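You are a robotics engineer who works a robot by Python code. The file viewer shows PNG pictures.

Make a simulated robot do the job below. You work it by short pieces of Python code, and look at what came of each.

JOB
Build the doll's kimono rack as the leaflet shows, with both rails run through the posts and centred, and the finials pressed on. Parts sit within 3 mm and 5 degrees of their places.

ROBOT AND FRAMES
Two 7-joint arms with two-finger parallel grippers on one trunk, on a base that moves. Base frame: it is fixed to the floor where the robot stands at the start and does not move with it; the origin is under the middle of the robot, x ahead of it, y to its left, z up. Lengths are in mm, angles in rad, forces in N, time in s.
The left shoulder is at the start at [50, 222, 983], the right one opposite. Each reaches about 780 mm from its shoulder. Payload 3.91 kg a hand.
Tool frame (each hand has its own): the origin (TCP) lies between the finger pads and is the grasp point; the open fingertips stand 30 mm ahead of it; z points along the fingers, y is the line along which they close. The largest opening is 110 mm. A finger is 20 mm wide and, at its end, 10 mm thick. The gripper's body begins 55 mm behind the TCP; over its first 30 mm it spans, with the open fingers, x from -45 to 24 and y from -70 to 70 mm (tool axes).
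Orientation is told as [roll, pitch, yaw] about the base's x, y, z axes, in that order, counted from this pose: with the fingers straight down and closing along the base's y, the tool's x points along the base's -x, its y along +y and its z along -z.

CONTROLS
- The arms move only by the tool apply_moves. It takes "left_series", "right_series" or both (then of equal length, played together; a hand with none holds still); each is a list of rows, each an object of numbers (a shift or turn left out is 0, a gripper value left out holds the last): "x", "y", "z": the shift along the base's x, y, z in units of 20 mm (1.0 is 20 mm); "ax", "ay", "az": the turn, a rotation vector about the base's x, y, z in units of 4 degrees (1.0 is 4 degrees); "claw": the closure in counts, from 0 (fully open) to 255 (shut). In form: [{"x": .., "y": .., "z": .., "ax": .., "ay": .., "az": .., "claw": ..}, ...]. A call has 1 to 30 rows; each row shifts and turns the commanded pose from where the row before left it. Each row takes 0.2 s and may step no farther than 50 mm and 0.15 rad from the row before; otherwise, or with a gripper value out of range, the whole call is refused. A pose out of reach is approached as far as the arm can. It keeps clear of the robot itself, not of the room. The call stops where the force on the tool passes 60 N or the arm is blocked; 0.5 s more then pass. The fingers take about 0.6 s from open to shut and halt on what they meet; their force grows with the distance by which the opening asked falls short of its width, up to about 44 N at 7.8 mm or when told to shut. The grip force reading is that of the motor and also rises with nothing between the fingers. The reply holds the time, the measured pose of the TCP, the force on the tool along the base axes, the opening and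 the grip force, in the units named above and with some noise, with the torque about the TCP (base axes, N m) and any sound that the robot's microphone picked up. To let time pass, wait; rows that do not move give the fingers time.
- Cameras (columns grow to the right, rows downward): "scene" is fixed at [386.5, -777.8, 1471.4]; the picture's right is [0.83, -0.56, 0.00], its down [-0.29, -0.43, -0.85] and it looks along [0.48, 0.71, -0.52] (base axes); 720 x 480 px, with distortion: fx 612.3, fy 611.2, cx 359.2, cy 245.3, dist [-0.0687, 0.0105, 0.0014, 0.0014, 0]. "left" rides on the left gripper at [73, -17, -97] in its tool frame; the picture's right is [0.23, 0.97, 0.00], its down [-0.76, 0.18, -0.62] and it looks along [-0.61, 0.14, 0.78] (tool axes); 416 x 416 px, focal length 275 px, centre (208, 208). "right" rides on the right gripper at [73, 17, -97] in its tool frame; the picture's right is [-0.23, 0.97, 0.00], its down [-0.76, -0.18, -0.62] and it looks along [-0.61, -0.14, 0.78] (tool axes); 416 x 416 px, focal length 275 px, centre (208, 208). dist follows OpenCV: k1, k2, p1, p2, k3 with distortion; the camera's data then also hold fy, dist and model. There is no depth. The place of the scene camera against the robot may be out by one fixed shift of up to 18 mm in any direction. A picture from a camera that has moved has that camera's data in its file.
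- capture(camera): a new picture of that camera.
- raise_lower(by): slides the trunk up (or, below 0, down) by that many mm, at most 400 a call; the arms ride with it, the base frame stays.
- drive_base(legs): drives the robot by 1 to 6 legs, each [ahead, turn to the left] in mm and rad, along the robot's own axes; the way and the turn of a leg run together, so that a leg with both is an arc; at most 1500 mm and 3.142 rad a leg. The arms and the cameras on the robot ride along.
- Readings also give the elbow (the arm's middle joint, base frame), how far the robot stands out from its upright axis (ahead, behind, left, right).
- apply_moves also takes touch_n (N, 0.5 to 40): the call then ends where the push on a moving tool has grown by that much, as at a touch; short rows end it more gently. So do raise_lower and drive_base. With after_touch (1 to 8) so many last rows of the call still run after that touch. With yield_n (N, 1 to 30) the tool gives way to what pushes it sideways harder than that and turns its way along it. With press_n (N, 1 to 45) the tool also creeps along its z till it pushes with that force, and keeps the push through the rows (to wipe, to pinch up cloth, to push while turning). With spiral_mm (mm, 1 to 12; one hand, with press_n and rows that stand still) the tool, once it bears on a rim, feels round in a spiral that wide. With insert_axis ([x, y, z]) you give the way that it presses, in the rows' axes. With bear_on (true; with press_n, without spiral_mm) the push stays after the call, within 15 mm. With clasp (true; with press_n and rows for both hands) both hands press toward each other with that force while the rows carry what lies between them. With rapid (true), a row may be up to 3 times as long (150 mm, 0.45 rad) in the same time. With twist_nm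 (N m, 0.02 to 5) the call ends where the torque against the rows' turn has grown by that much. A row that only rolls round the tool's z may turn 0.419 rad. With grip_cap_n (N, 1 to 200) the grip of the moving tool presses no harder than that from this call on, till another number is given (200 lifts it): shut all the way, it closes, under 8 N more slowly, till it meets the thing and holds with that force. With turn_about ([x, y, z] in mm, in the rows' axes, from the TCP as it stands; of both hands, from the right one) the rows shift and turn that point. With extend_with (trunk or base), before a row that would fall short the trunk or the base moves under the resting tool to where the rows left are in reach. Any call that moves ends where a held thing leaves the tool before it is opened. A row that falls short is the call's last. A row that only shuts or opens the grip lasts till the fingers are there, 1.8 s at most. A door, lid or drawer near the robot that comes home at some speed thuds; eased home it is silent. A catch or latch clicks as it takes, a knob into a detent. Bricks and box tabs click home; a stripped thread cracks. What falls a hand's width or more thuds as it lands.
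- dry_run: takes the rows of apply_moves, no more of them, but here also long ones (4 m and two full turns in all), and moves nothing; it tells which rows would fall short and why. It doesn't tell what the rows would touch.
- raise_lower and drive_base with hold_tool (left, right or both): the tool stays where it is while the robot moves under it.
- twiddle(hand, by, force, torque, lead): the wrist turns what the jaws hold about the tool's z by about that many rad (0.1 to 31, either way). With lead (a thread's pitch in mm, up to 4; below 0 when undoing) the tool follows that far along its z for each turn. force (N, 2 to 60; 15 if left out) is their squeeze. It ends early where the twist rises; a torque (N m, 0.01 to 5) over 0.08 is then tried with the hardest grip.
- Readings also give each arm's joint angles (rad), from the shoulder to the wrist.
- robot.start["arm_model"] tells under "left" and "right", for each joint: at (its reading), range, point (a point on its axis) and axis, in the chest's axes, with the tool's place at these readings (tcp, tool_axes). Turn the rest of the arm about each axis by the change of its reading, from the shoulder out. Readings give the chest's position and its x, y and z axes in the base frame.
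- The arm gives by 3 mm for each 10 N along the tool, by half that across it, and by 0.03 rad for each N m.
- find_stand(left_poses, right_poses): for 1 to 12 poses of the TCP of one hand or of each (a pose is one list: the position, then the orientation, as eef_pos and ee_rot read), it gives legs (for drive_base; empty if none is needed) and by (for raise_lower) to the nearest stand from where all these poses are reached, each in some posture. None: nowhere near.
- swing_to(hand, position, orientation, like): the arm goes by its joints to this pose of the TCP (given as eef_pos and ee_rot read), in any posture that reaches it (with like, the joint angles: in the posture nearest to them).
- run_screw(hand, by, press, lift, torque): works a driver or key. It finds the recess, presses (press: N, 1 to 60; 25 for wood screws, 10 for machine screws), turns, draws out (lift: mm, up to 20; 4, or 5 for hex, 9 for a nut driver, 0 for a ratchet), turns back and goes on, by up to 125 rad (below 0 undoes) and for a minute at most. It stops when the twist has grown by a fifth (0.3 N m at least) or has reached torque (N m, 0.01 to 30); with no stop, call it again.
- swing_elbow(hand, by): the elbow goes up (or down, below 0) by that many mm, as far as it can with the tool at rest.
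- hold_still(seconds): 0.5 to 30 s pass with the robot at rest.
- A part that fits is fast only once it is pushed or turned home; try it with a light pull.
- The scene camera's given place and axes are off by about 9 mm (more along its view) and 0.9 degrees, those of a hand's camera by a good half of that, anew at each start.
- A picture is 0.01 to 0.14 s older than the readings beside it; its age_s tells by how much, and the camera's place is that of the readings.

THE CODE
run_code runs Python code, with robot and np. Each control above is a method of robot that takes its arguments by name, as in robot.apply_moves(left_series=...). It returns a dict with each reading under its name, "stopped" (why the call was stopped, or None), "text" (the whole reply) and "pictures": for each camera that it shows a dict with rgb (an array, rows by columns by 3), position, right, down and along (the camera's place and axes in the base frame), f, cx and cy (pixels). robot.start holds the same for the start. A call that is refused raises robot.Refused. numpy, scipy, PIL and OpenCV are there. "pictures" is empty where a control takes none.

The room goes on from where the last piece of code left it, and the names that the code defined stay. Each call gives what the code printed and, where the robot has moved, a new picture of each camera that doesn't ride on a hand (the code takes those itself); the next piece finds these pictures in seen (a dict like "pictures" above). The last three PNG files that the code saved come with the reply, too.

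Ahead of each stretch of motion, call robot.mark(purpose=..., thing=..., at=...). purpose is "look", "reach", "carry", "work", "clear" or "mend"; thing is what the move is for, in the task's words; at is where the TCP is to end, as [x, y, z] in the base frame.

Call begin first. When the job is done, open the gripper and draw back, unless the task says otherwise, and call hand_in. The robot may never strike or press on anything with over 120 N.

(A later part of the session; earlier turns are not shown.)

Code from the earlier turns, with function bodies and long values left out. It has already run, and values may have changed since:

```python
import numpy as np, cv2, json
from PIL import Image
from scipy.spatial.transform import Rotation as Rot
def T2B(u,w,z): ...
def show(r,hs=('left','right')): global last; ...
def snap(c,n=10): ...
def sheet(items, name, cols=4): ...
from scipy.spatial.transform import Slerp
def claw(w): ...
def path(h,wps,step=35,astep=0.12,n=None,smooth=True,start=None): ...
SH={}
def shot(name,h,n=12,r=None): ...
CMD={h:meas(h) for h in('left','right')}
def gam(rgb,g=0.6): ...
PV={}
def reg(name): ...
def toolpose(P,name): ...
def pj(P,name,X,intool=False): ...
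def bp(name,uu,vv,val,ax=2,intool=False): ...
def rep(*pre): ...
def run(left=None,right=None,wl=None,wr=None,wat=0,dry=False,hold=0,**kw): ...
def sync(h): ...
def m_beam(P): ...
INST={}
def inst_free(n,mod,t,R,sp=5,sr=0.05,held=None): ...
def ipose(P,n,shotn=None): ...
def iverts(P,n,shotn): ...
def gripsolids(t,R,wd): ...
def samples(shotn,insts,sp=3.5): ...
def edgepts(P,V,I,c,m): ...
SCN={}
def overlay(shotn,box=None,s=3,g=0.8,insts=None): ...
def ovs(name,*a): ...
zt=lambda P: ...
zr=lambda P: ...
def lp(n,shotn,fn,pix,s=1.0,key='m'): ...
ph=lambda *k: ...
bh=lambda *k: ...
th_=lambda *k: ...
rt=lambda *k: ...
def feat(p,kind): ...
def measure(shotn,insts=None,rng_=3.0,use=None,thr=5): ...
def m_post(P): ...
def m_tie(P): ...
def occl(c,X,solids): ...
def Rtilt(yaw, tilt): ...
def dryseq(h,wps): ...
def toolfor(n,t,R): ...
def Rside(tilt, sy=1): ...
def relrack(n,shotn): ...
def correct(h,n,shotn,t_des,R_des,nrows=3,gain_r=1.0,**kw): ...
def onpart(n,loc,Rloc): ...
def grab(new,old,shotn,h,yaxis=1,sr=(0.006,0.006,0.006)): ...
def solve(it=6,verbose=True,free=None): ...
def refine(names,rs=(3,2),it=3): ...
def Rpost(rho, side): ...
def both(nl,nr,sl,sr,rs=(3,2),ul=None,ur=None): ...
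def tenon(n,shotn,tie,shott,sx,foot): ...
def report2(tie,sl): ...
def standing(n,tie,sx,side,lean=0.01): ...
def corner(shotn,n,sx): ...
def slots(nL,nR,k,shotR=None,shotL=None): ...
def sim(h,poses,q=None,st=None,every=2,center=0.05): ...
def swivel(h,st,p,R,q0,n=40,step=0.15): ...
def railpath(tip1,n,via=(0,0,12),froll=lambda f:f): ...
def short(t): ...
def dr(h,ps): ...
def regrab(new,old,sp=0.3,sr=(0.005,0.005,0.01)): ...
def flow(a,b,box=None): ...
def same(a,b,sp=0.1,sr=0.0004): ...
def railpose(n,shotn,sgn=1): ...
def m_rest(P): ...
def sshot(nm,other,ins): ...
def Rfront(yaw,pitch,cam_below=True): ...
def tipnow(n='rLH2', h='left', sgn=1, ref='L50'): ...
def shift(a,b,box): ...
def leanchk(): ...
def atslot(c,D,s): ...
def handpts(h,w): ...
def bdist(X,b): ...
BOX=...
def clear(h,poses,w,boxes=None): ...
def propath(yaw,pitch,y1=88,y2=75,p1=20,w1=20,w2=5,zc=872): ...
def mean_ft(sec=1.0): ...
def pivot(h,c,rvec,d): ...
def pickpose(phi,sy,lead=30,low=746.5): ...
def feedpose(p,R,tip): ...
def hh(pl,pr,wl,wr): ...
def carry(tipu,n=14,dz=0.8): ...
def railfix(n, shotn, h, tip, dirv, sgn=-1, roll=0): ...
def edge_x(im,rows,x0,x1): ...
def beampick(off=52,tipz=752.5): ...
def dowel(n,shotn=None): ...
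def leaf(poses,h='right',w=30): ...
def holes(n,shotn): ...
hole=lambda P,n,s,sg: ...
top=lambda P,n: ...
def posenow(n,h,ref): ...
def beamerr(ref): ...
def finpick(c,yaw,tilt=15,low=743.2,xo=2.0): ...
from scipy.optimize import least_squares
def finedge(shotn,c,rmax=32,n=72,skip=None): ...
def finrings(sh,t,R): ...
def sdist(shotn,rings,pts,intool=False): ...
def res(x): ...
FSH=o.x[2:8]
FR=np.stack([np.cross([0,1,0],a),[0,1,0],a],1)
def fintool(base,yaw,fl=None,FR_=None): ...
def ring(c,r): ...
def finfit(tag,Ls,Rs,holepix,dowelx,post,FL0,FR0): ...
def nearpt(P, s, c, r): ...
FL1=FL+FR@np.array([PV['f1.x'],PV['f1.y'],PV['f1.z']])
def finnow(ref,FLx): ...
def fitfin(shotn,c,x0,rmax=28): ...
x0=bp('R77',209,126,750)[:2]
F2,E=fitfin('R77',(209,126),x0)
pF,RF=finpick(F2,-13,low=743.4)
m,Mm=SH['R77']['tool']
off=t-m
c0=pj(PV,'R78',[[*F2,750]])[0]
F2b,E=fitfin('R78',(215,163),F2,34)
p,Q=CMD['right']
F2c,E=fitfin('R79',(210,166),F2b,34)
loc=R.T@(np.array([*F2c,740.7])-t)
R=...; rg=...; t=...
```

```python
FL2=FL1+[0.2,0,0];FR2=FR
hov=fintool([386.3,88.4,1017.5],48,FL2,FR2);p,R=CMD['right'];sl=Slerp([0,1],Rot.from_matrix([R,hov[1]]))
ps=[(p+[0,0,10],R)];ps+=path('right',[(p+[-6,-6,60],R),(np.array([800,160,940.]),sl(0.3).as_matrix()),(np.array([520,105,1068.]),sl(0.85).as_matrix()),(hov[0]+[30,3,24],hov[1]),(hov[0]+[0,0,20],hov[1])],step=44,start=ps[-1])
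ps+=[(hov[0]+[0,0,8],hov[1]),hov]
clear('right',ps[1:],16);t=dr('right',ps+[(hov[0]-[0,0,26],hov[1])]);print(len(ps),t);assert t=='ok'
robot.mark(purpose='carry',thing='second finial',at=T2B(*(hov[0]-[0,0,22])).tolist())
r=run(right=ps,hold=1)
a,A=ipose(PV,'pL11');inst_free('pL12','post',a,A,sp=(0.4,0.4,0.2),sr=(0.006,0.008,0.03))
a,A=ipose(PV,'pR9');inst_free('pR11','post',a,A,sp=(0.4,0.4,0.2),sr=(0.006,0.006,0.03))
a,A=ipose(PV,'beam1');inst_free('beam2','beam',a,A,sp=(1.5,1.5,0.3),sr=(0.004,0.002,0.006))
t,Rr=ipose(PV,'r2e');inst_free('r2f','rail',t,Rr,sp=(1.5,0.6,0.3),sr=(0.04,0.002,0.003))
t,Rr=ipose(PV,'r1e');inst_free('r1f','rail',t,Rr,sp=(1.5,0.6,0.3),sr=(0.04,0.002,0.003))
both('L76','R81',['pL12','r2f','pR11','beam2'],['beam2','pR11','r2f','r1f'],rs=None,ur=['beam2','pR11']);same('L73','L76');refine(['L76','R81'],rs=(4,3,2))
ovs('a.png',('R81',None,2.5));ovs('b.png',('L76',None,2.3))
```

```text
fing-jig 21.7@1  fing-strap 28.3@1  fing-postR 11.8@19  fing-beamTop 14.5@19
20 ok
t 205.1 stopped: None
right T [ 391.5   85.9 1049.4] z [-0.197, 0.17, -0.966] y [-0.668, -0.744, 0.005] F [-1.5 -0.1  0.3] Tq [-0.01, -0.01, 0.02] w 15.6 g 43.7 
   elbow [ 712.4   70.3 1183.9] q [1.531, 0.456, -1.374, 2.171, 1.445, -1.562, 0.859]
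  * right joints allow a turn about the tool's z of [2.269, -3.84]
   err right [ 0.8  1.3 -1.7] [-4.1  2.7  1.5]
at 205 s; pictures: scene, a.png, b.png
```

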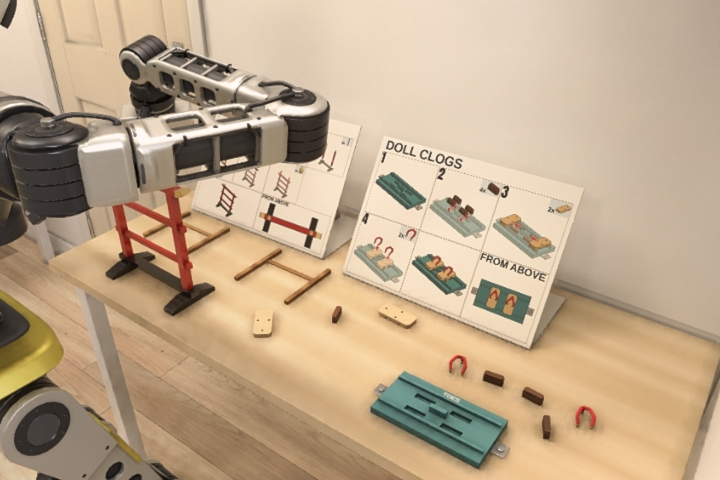

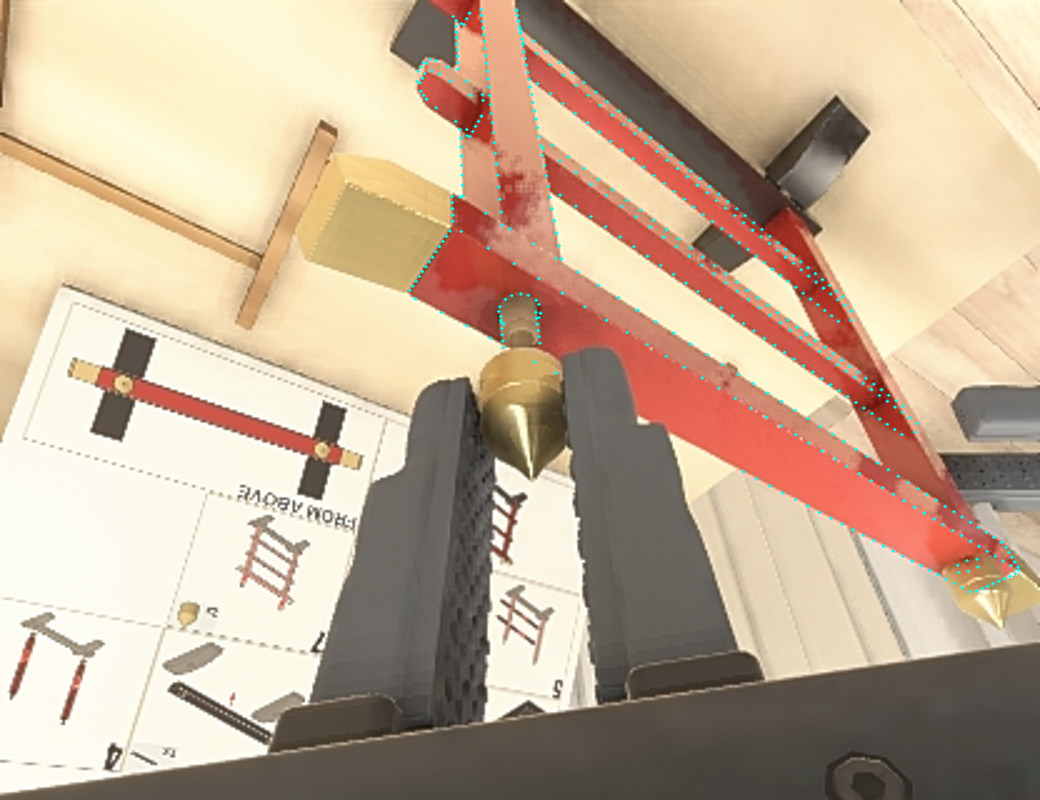

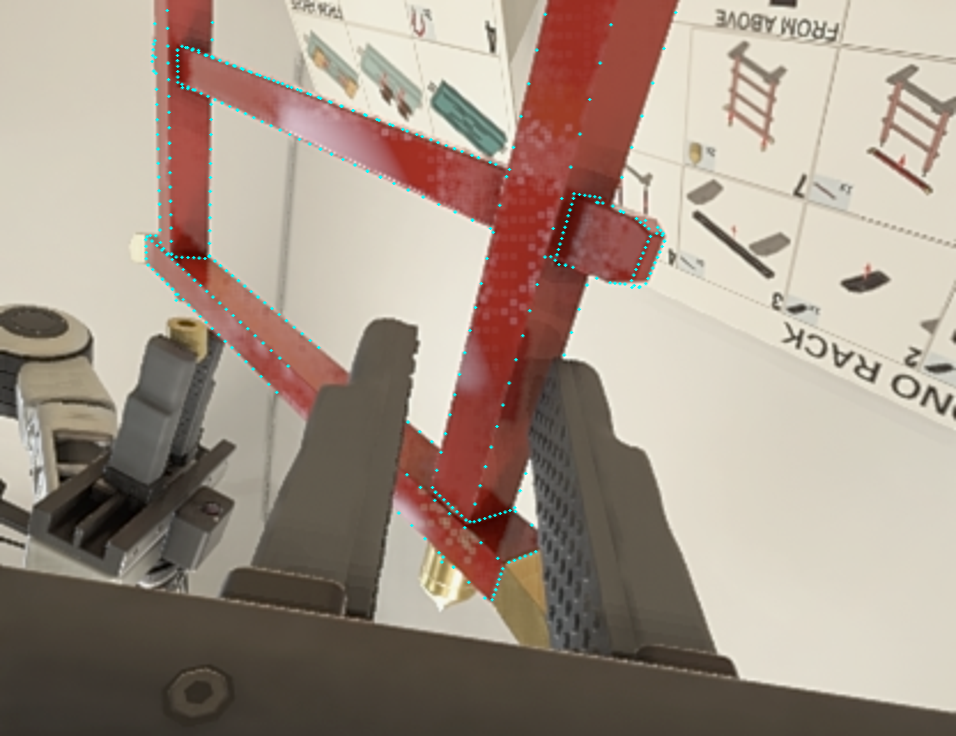

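```python
t,R=toolpose(PV,'R81');fb=t+R@FL2;tR=top(PV,'pR11');print(fb,tR,holes('beam2',None),'need',np.round(tR-fb,2));rep('dR81','pR11','pL12')
m1=pj(PV,'L76',np.vstack([fb,ring(fb,8.5)]));m2=pj(PV,'R81',np.vstack([ring(tR,2.6),ring(tR-[0,0,9.3],3.85),ring(fb,8.5)]));print(m1[0],pj(PV,'R81',[tR]))
sheet([(gam(SH['L76']['rgb'],0.7),81,136,22,18,m1),(gam(SH['R81']['rgb'],0.6),208,135,22,18,m2)],'a.png')
```

```text
[ 386.7   89.5 1016. ] [ 386.4   89.  1004.2] [array([186.3,  92. , 982.6]), array([386.2,  88.6, 982.3])] need [ -0.3  -0.6 -11.7]
dR81.rx=0.0001(0.0009)  dR81.ry=0.0007(0.0008)  dR81.rz=-0.0005(0.0008)  dR81.x=-0.26(0.25)  dR81.y=-0.24(0.25)  dR81.z=0.57(0.29)
pR11.rx=-0.0019(0.0016)  pR11.ry=0.0006(0.0016)  pR11.rz=-0.0028(0.0079)  pR11.x=-0.14(0.30)  pR11.y=-0.01(0.28)  pR11.z=0.30(0.16)
pL12.rx=-0.0027(0.0019)  pL12.ry=0.0029(0.0019)  pL12.rz=0.0008(0.0089)  pL12.x=0.01(0.30)  pL12.y=0.07(0.32)  pL12.z=0.08(0.15)
[ 80.4 140.6] [[207.9 136.5]]
at 205 s; pictures: a.png
```

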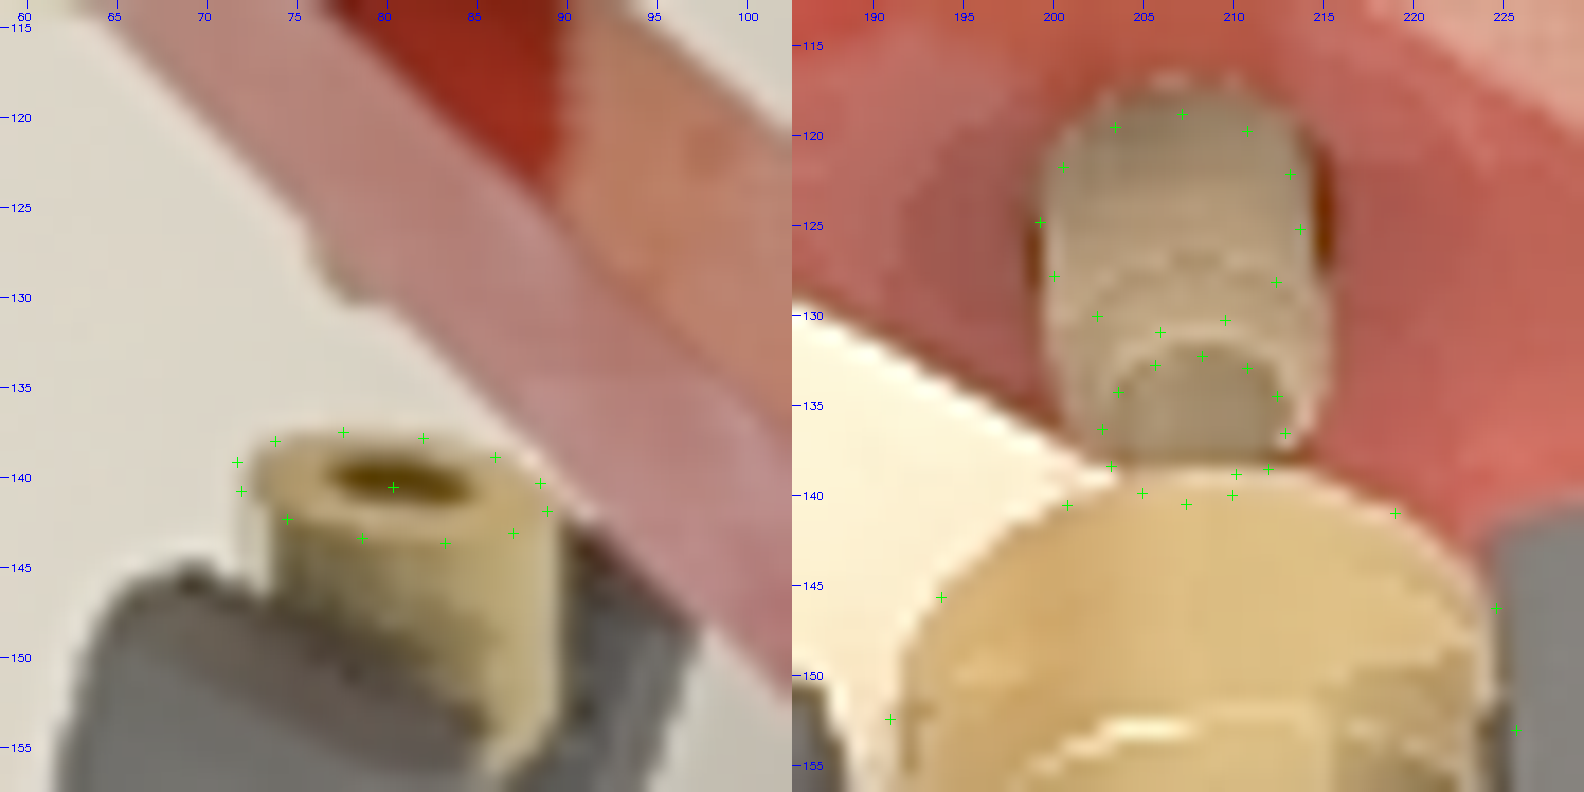

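```python
tR2=tR+[0.25,-0.5,0]
sync('right');p,R=CMD['right']
r=run(right=path('right',[(p+[-0.1,-0.7,-9],R)],n=3,smooth=False))
fb=finnow('R81',FL2);e=tR2-fb;print(fb,'need',np.round(e,2))
if np.hypot(e[0],e[1])<0.9:
    sync('right');p,R=CMD['right']
    robot.mark(purpose='work',thing='second finial',at=T2B(*(p+[0,0,e[2]-8.5])).tolist())
    r=run(right=path('right',[(p+[e[0]*0.2,e[1]*0.2,e[2]-12],R)],n=8,smooth=False),touch_n=4,hold=2)
    fb=finnow('R81',FL2);print(fb,'need',np.round(tR2-fb,2))
shot('L77','left');shot('R82','right');reg('R82')
sheet([(gam(SH['L77']['rgb'],0.7),81,130,30,12),(gam(SH['R82']['rgb'],0.6),205,155,45,8)],'a.png')
```

```text
t 206.0 stopped: None
right T [ 390.   86. 1043.] z [-0.198, 0.171, -0.965] y [-0.668, -0.744, 0.005] F [0.1 0.4 0.2] Tq [0.02, -0.02, -0.03] w 15.6 g 44.1 
   elbow [ 709.8   75.7 1177.2] q [1.517, 0.454, -1.389, 2.175, 1.421, -1.553, 0.864]
  * right joints allow a turn about the tool's z of [2.269, -3.84]
   err right [-1.4  0.8  2.6] [1.3 1.5 0. ]
[ 385.1   89.7 1009.6] need [ 1.6 -1.2 -5.3]
at 206 s; pictures: scene, a.png
```

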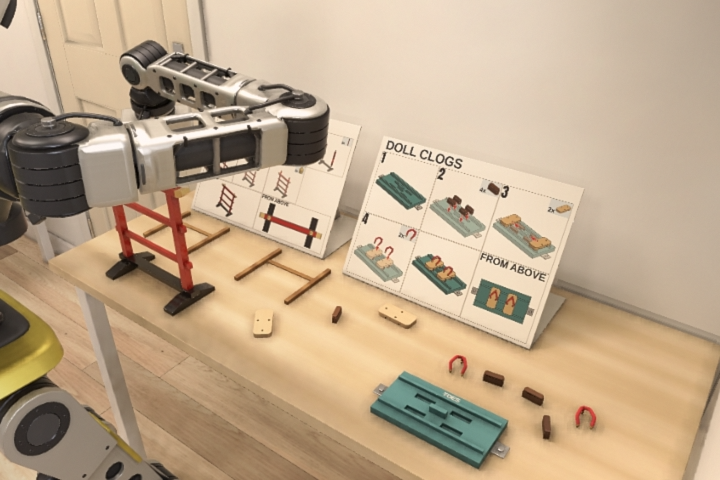

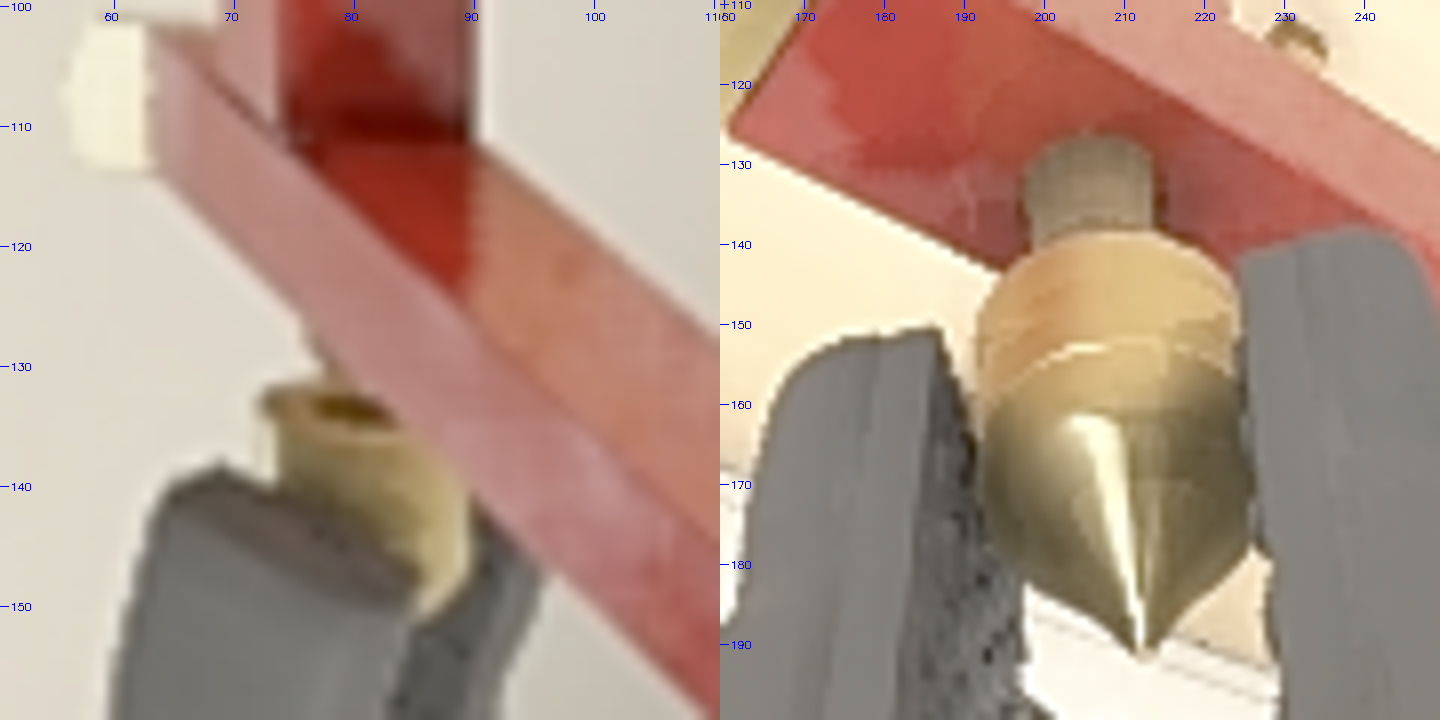

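```python
sync('right');p,R=CMD['right']
r=run(right=path('right',[(p+[0.95,-0.8,-2.2],R)],n=1,smooth=False))
fb=finnow('R81',FL2);e=tR2-fb;print(fb,'need',np.round(e,2))
if np.hypot(e[0],e[1])<1.15:
    sync('right');p,R=CMD['right']
    robot.mark(purpose='work',thing='second finial',at=T2B(*(p+[0,0,e[2]-8.5])).tolist())
    r=run(right=path('right',[(p+[0,0,e[2]-12.5],R)],n=8,smooth=False),touch_n=4,hold=2)
    fb=finnow('R81',FL2);print(fb,'need',np.round(tR2-fb,2))
shot('L78','left');shot('R83','right');reg('R83')
sheet([(gam(SH['L78']['rgb'],0.7),81,130,30,12),(gam(SH['R83']['rgb'],0.6),205,155,45,8)],'a.png')
```

```text
t 206.5 stopped: None
right T [ 391.5   85.  1040.8] z [-0.198, 0.171, -0.965] y [-0.666, -0.746, 0.005] F [-0.7  0.6 -0.4] Tq [0.03, 0.01, -0.03] w 15.6 g 44.5 
   elbow [ 712.4   73.2 1177.7] q [1.511, 0.461, -1.393, 2.183, 1.415, -1.552, 0.864]
  * right joints allow a turn about the tool's z of [2.269, -3.84]
   err right [ 0.6 -0.2  0. ] [-0.  0.  2.]
[ 386.6   88.7 1007.4] need [ 0.  -0.2 -3.1]
t 208.6 stopped: stopped in row 8 (right hand): the force on the tool changed by as much as was asked; the commanded pose now lies on the row's line, as far along as the tool got
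right T [ 391.1   83.5 1030.5] z [-0.201, 0.176, -0.964] y [-0.67, -0.743, 0.004] F [-0.  -0.4  0.2] Tq [-0.0, -0.04, 0.0] w 15.6 g 43.9 
   elbow [ 716.2   72.9 1173.6] q [1.491, 0.464, -1.41, 2.189, 1.381, -1.536, 0.866]
  * right joints allow a turn about the tool's z of [2.269, -3.84]
  * heard snap
  * stopped in row 8 (right hand) the force on the tool changed by as much as was asked; the commanded pose now lies on the row's line, as far along as the tool got
   err right [-0.4 -1.5  5.3] [ 4.1  3.1 -4.3]
[386.1  87.3 997.1] need [0.6 1.1 7.1]
at 209 s; pictures: scene, a.png
```

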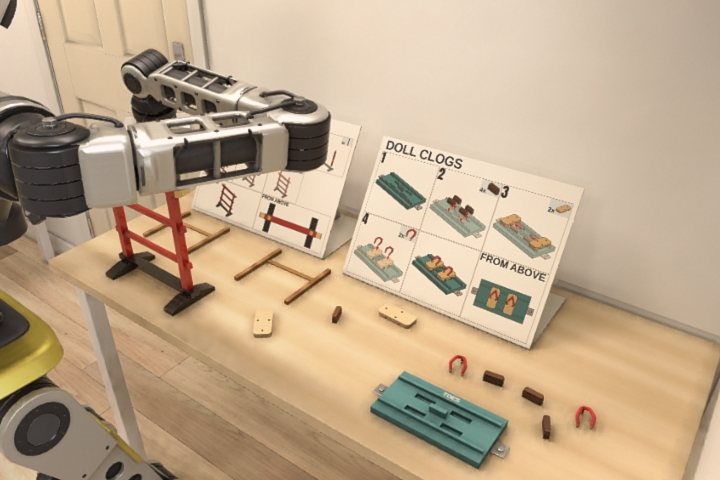

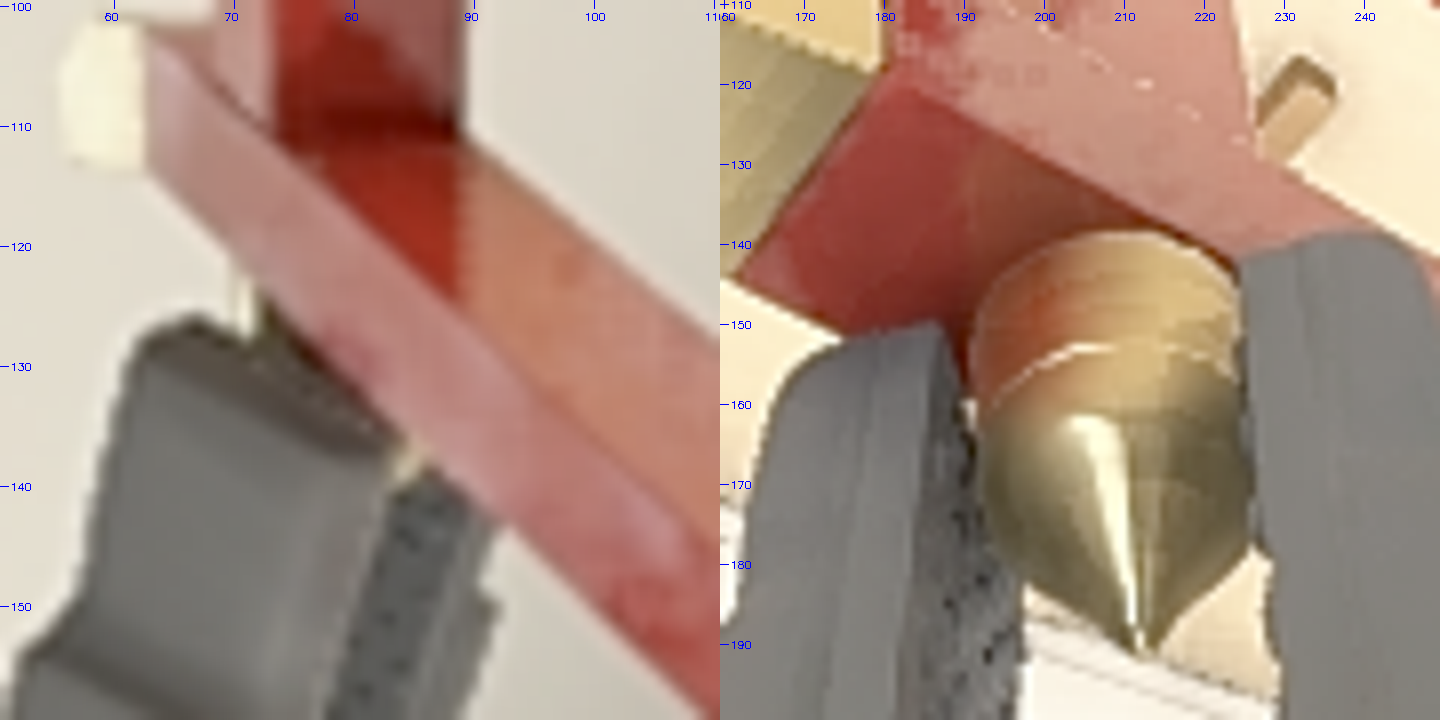

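```python
sync('right');p,R=CMD['right']
r=run(right=path('right',[(p+[0.2,0.7,-7],R)],n=4,smooth=False),touch_n=12,hold=2)
fb=finnow('R81',FL2);print(fb,'need',np.round(tR2-fb,2))
shot('L79','left');shot('R84','right');reg('R84')
sheet([(gam(SH['L79']['rgb'],0.7),81,130,30,12),(gam(SH['R84']['rgb'],0.6),205,155,45,8)],'a.png')
```

```text
t 210.1 stopped: stopped in row 5 (right hand): the force on the tool changed by as much as was asked; the commanded pose now lies on the row's line, as far along as the tool got
right T [ 391.5   84.9 1029.2] z [-0.206, 0.179, -0.962] y [-0.669, -0.744, 0.005] F [-1.5 -0.7  0.9] Tq [-0.02, 0.01, 0.0] w 15.6 g 44.4 
   elbow [ 713.4   72.1 1173.5] q [1.487, 0.468, -1.408, 2.192, 1.374, -1.532, 0.864]
  * right joints allow a turn about the tool's z of [2.269, -3.84]
  * stopped in row 5 (right hand) the force on the tool changed by as much as was asked; the commanded pose now lies on the row's line, as far along as the tool got
   err right [0.2 0.7 5.7] [4.  5.8 1.3]
[386.3  88.9 995.9] need [ 0.3 -0.4  8.4]
at 210 s; pictures: scene, a.png
```

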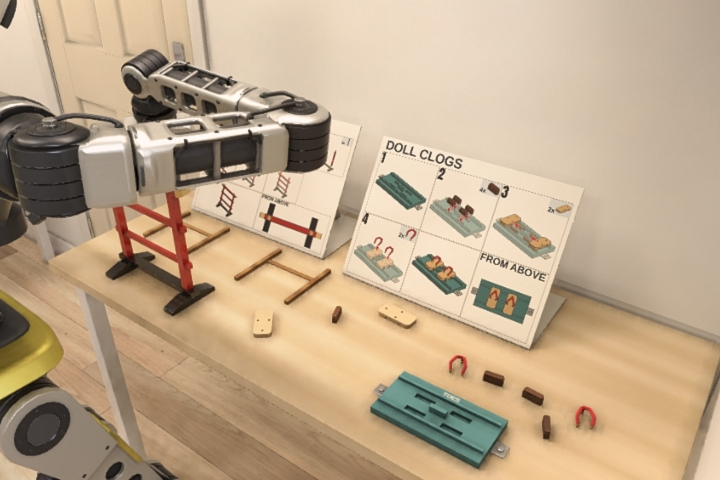

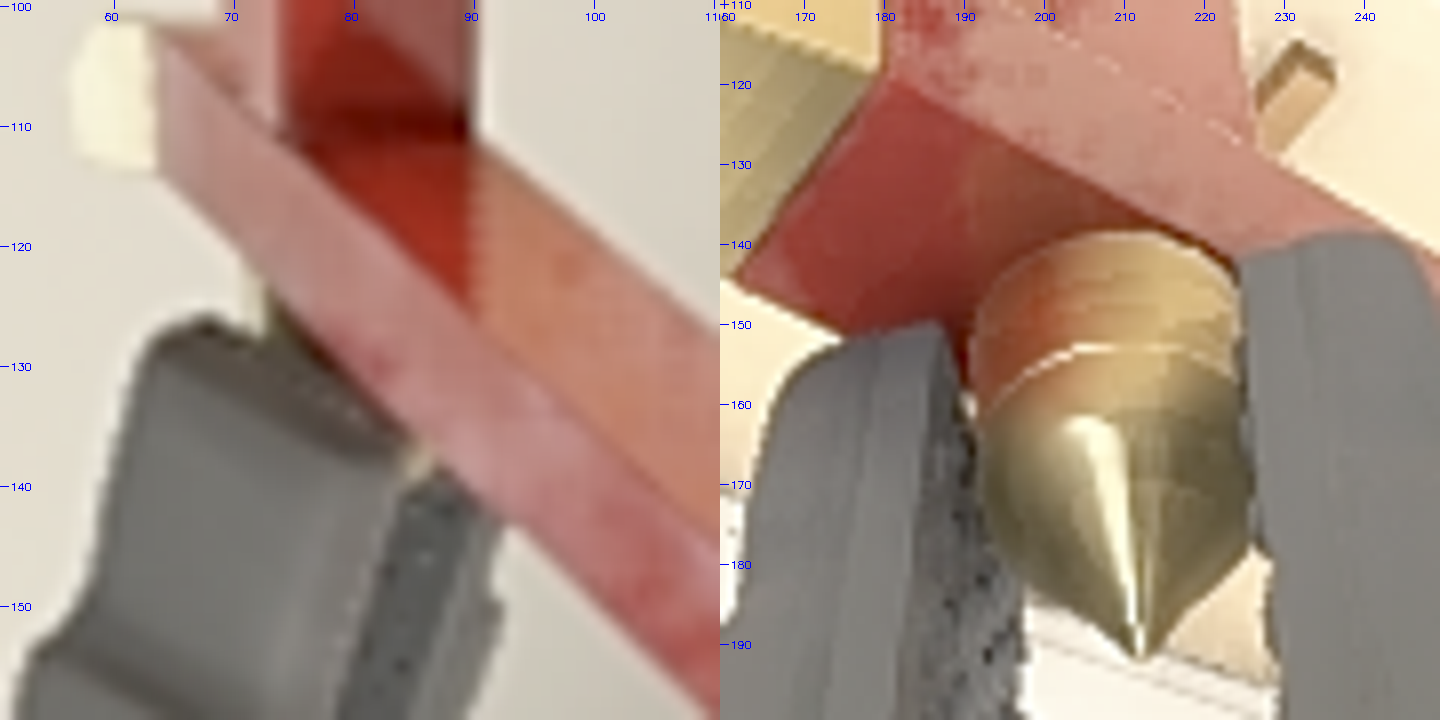

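```python
sync('right');sync('left');p,R=CMD['right'];q,Q=CMD['left']
pr_=path('right',[(p+[2,-2,44],R),(np.array([450,72,1072.]),R),(np.array([510,62,1050.]),R),(np.array([535,58,1000.]),R)],step=32)
pl_=path('left',[(q+[-20,-10,0],Q),(np.array([105,20,925.]),Q),(np.array([85,-5,885.]),Q)],n=len(pr_))
BOX['finR']=((376,79,995),(396,98,1021))
clear('right',pr_[1:],36);clear('left',pl_,27);t=run(left=pl_,right=pr_,dry=True);assert 'every row' in t
robot.mark(purpose='clear',thing='kimono rack',at=T2B(535,58,1000).tolist())
r=robot.apply_moves(right_series=[{'claw':claw(36)}]);show(r,('right',))
r=run(left=pl_,right=pr_,hold=1)
for new,old,mod,sp,sr in(('pL13','pL12','post',(0.5,0.5,0.2),(0.008,0.008,0.03)),('pR12','pR11','post',(0.5,0.5,0.2),(0.008,0.008,0.03)),('beam3','beam2','beam',(2,2,0.3),(0.006,0.002,0.006)),('r2g','r2f','rail',(2,0.8,0.3),(0.04,0.002,0.003)),('r1g','r1f','rail',(2,0.8,0.3),(0.04,0.002,0.003))):
    a,A=ipose(PV,old);inst_free(new,mod,a,A,sp=sp,sr=sr)
ALL=['pL13','pR12','beam3','r2g','r1g']
both('L80','R85',ALL,ALL+['tieJ','AF3','BF2'],rs=None,ur=ALL)
ovs('a.png',('L80',None,2.5));ovs('b.png',('R85',None,2.5))
```

```text
fing-finR 23.4@1
fing-postL 7.8@1  fing-rail2 17.9@1  fing-beamTop 21.1@1
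dry 8 rows: every row is in reach
t 210.6 stopped: None
right T [ 391.5   84.9 1029.1] z [-0.206, 0.179, -0.962] y [-0.669, -0.744, 0.005] F [-0.5  0.3  0.7] Tq [-0.0, 0.02, -0.01] w 36.0 g 0.1 
   elbow [ 713.4   72.1 1173.5] q [1.487, 0.468, -1.41, 2.192, 1.374, -1.532, 0.866]
  * left_mean force [-0.25, -0.11, 0.04]
  * right_mean force [-0.03, 0.21, -0.05]
  * right joints allow a turn about the tool's z of [2.269, -3.84]
t 212.8 stopped: None
left T [ 83.1  -5.7 882. ] z [0.779, 0.616, -0.117] y [-0.62, 0.785, -0.0] F [-0.3  0.  -0.7] Tq [-0.04, 0.0, 0.01] w 26.8 g 0.0 
   elbow [-146.8 -189.5 1170. ] q [-0.86, 1.58, -0.461, 1.922, 0.74, 1.033, -0.038]
right T [ 535.9   57.2 1000.6] z [-0.206, 0.179, -0.962] y [-0.669, -0.744, 0.005] F [ 0.  -0.2  1.7] Tq [-0.01, 0.01, 0.0] w 36.0 g 0.2 
   elbow [ 852.9  -51.1 1154.8] q [1.3, 1.091, -1.323, 2.485, 1.365, -1.431, 0.536]
  * left joints allow a turn about the tool's z of [2.967, -2.967]
  * right joints allow a turn about the tool's z of [2.443, -3.491]
   err left [-1.9 -0.7 -3. ] [-0.1 -0.1  1. ]
   err right [ 0.9 -0.8  0.6] [-0. -0.  0.]
at 213 s; pictures: scene, a.png, b.png
```

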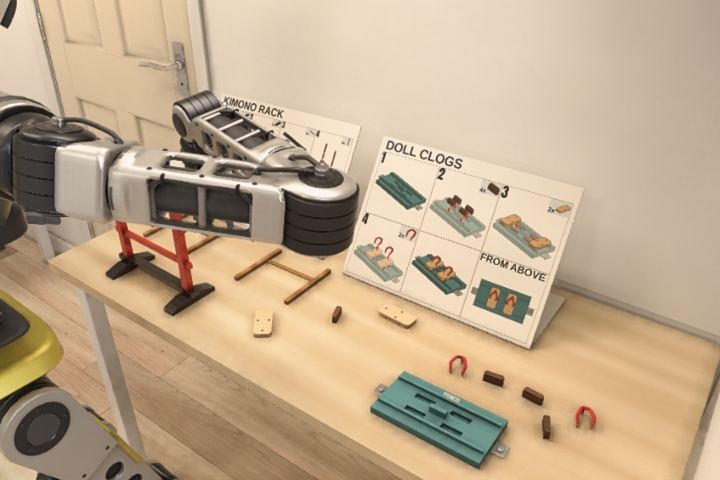

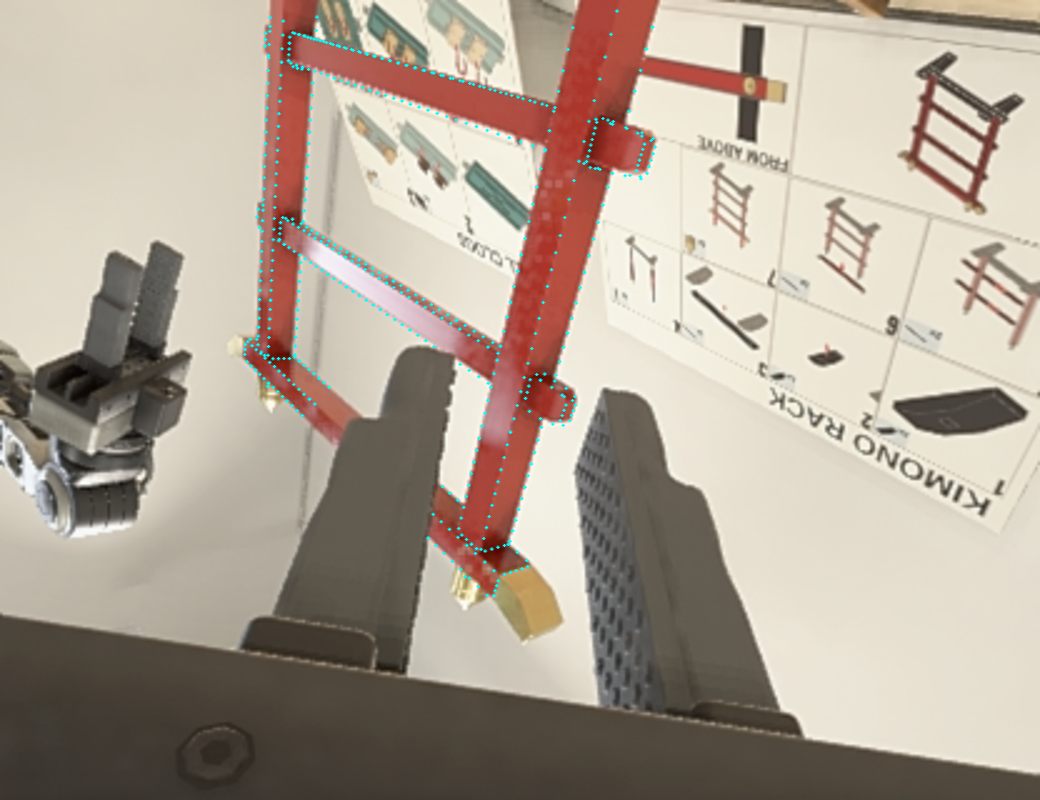

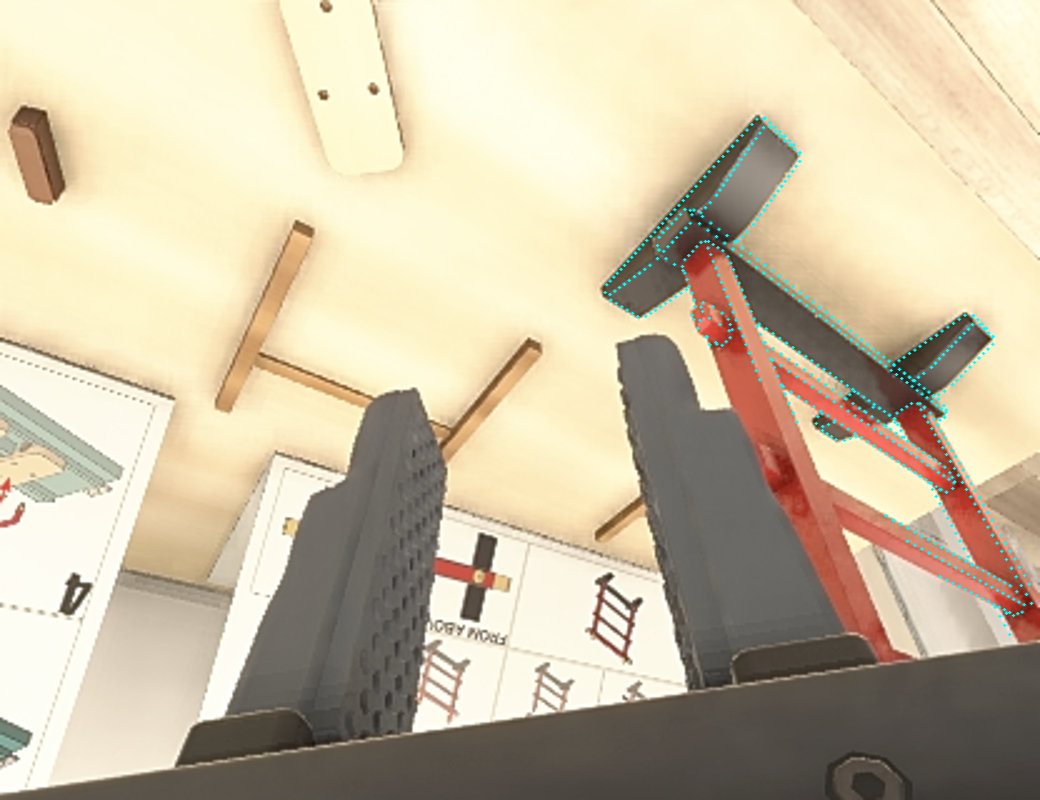

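```python
refine(['L80','R85'],rs=(3,2,2));rep('dL80','dR85')
for n in('pL13','pR12'):
    t,R=ipose(PV,n);print(n,'foot',t.round(1),'axis',np.round(R[:,0],4).tolist(),'top',(t+R[:,0]*PV['post.L']).round(1))
mid=(ipose(PV,'pL13')[0]+ipose(PV,'pR12')[0])/2;print('mid',mid,'tie',ipose(PV,'tieJ')[0])
for n in('r1g','r2g','beam3'):
    t,R=ipose(PV,n);print(n,'off centre',np.round((t-mid)[:2],2).tolist(),'z',round(t[2],1),'dir',np.round(R[:,0],4).tolist(),'roll',np.round(R[1:,1],3).tolist())
rep('r1g','r2g')
ovs('a.png',('L80',(215,30,275,185),8));sheet([(np.ascontiguousarray(SH['L80']['rgb'][::-1,::-1]),416-170,416-140,130,4)],'b.png')
sheet([(gam(SH['R85']['rgb'],0.8),300,110,70,7)],'c.png')
```

```text
dL80.rx=0.0002(0.0009)  dL80.ry=0.0004(0.0007)  dL80.rz=0.0003(0.0008)  dL80.x=-0.00(0.38)  dL80.y=0.09(0.35)  dL80.z=0.31(0.26)
dR85.rx=-0.0001(0.0008)  dR85.ry=-0.0006(0.0008)  dR85.rz=-0.0006(0.0008)  dR85.x=0.14(0.39)  dR85.y=0.03(0.32)  dR85.z=-0.36(0.39)
pL13 foot [186.9  92.2 772.6] axis [-0.0048, -0.0026, 1.0] top [185.9  91.6 982.4]
pR12 foot [386.6  88.4 772.9] axis [-0.0007, -0.0001, 1.0] top [386.4  88.3 982.6]
mid [286.7  90.3 772.8] tie [284.3  89.3 760.4]
r1g off centre [-0.65, 0.34] z 831.5 dir [0.9999, -0.0163, -0.0015] roll [-0.014, 1.0]
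r2g off centre [-0.21, -0.14] z 911.9 dir [0.9998, -0.0184, 0.001] roll [-0.028, 1.0]
beam3 off centre [-0.34, -0.01] z 982.4 dir [0.9998, -0.0201, -0.0019] roll [1.0, 0.004]
r1g.rx=0.0028(0.0142)  r1g.ry=-0.0010(0.0011)  r1g.rz=0.0011(0.0020)  r1g.x=0.48(0.37)  r1g.y=0.39(0.29)  r1g.z=-0.34(0.20)
r2g.rx=-0.0873(0.0183)  r2g.ry=0.0002(0.0015)  r2g.rz=-0.0001(0.0022)  r2g.x=0.00(0.44)  r2g.y=0.08(0.30)  r2g.z=-0.23(0.18)
at 213 s; pictures: a.png, b.png, c.png
```

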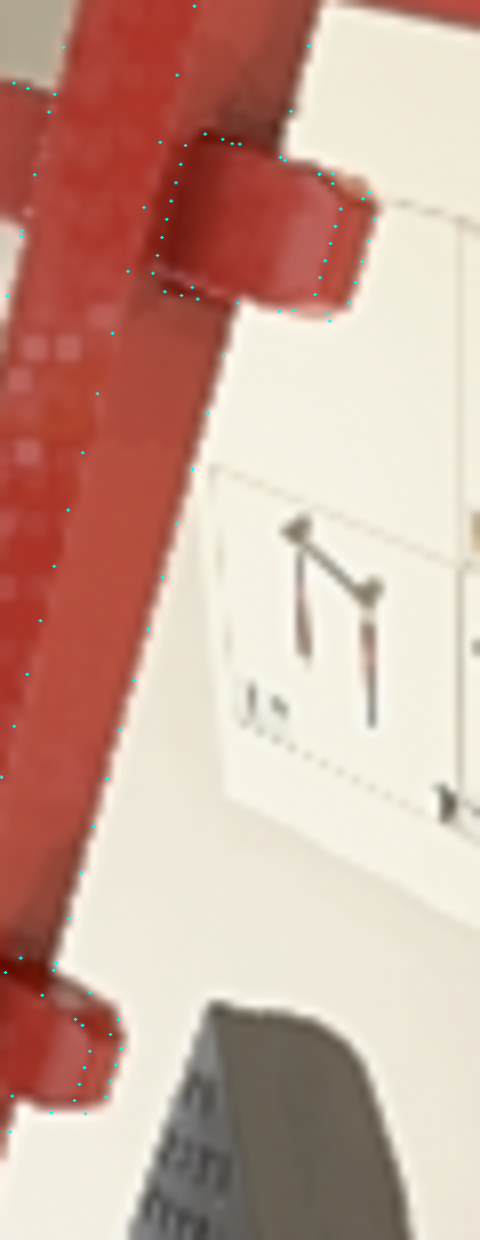

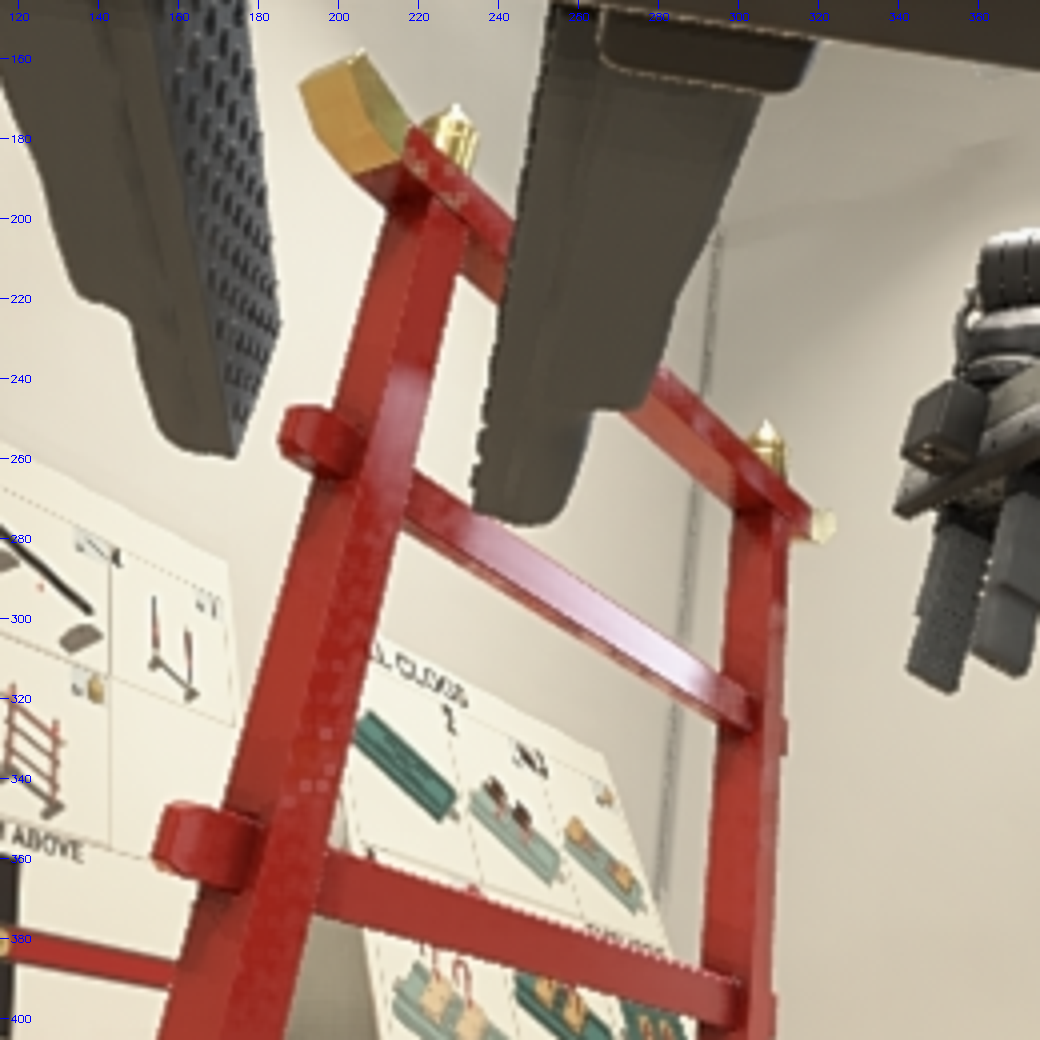

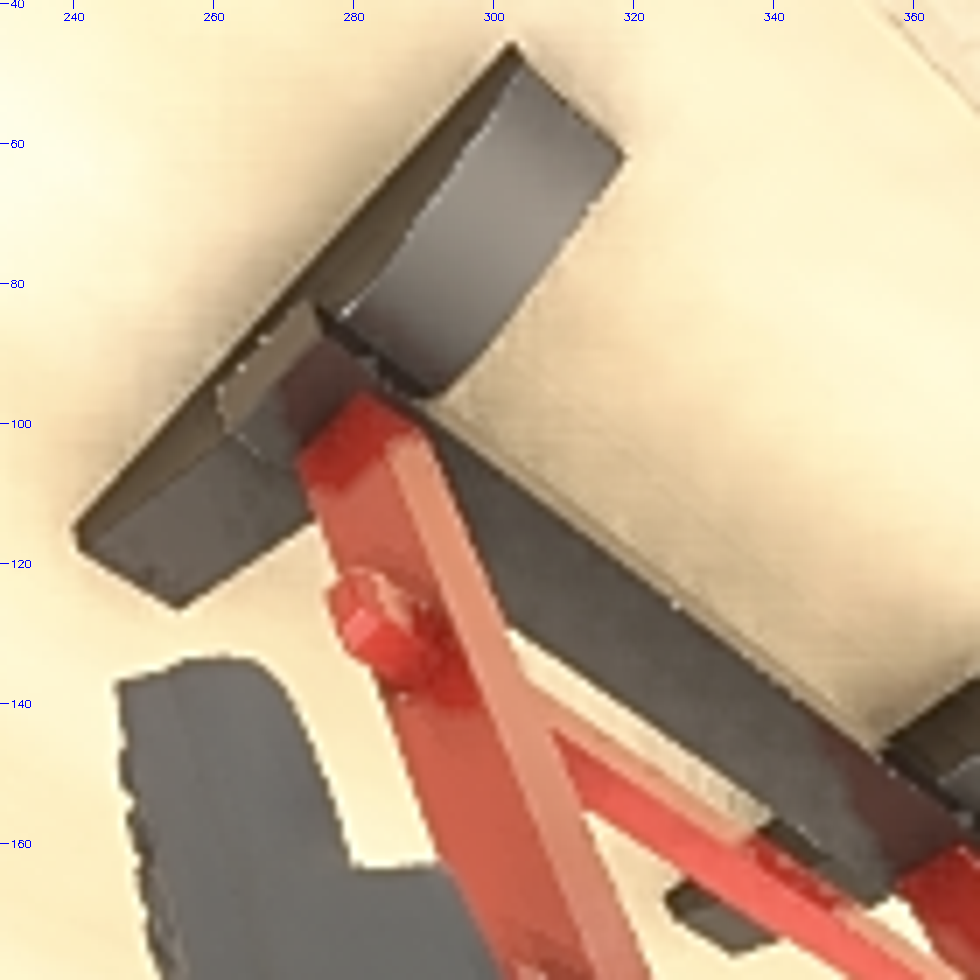

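```python
for new,old in(('tieZ','tieJ'),('AFZ','AF3'),('BFZ','BF2')):
    a,A=ipose(PV,old);inst_free(new,INST[old][0],a+[1.5,0.6,0],A,sp=(2,2,0.2),sr=(0.002,0.002,0.04))
SCN['R85']=(ALL+['tieZ','AFZ','BFZ'],None);refine(['R85'],rs=(3,2,2))
t,R=ipose(PV,'tieZ');print('tie',t)
for n in('AFZ','BFZ','pL13','pR12','r1g','r2g','beam3'):
    a,A=ipose(PV,n);M_=R.T@A;col=0 if abs(M_[2,0])<0.5 else 1
    print(n,np.round(R.T@(a-t),1).tolist(),'yaw off deg',round(float((np.degrees(np.arctan2(M_[1,col],M_[0,col]))+45)%90-45),2))
s=snap('scene');s0_=robot.start['pictures']['scene']['rgb']
Image.fromarray(np.vstack([s0_[80:],s['rgb'][80:]])).resize((1296,1440),Image.BICUBIC).save('a.png')
```

```text
tie [286.6  90.4 760.4]
AFZ [99.6, -0.1, -19.7] yaw off deg 0.8
BFZ [-100.0, -0.2, -19.6] yaw off deg 0.99
pL13 [-99.8, 0.0, 12.3] yaw off deg 1.4
pR12 [99.9, -0.3, 12.4] yaw off deg 3.65
r1g [-0.5, 0.2, 71.1] yaw off deg 0.1
r2g [0.0, -0.2, 151.5] yaw off deg -0.06
beam3 [-0.1, -0.1, 222.0] yaw off deg -0.16
at 213 s; pictures: a.png
```

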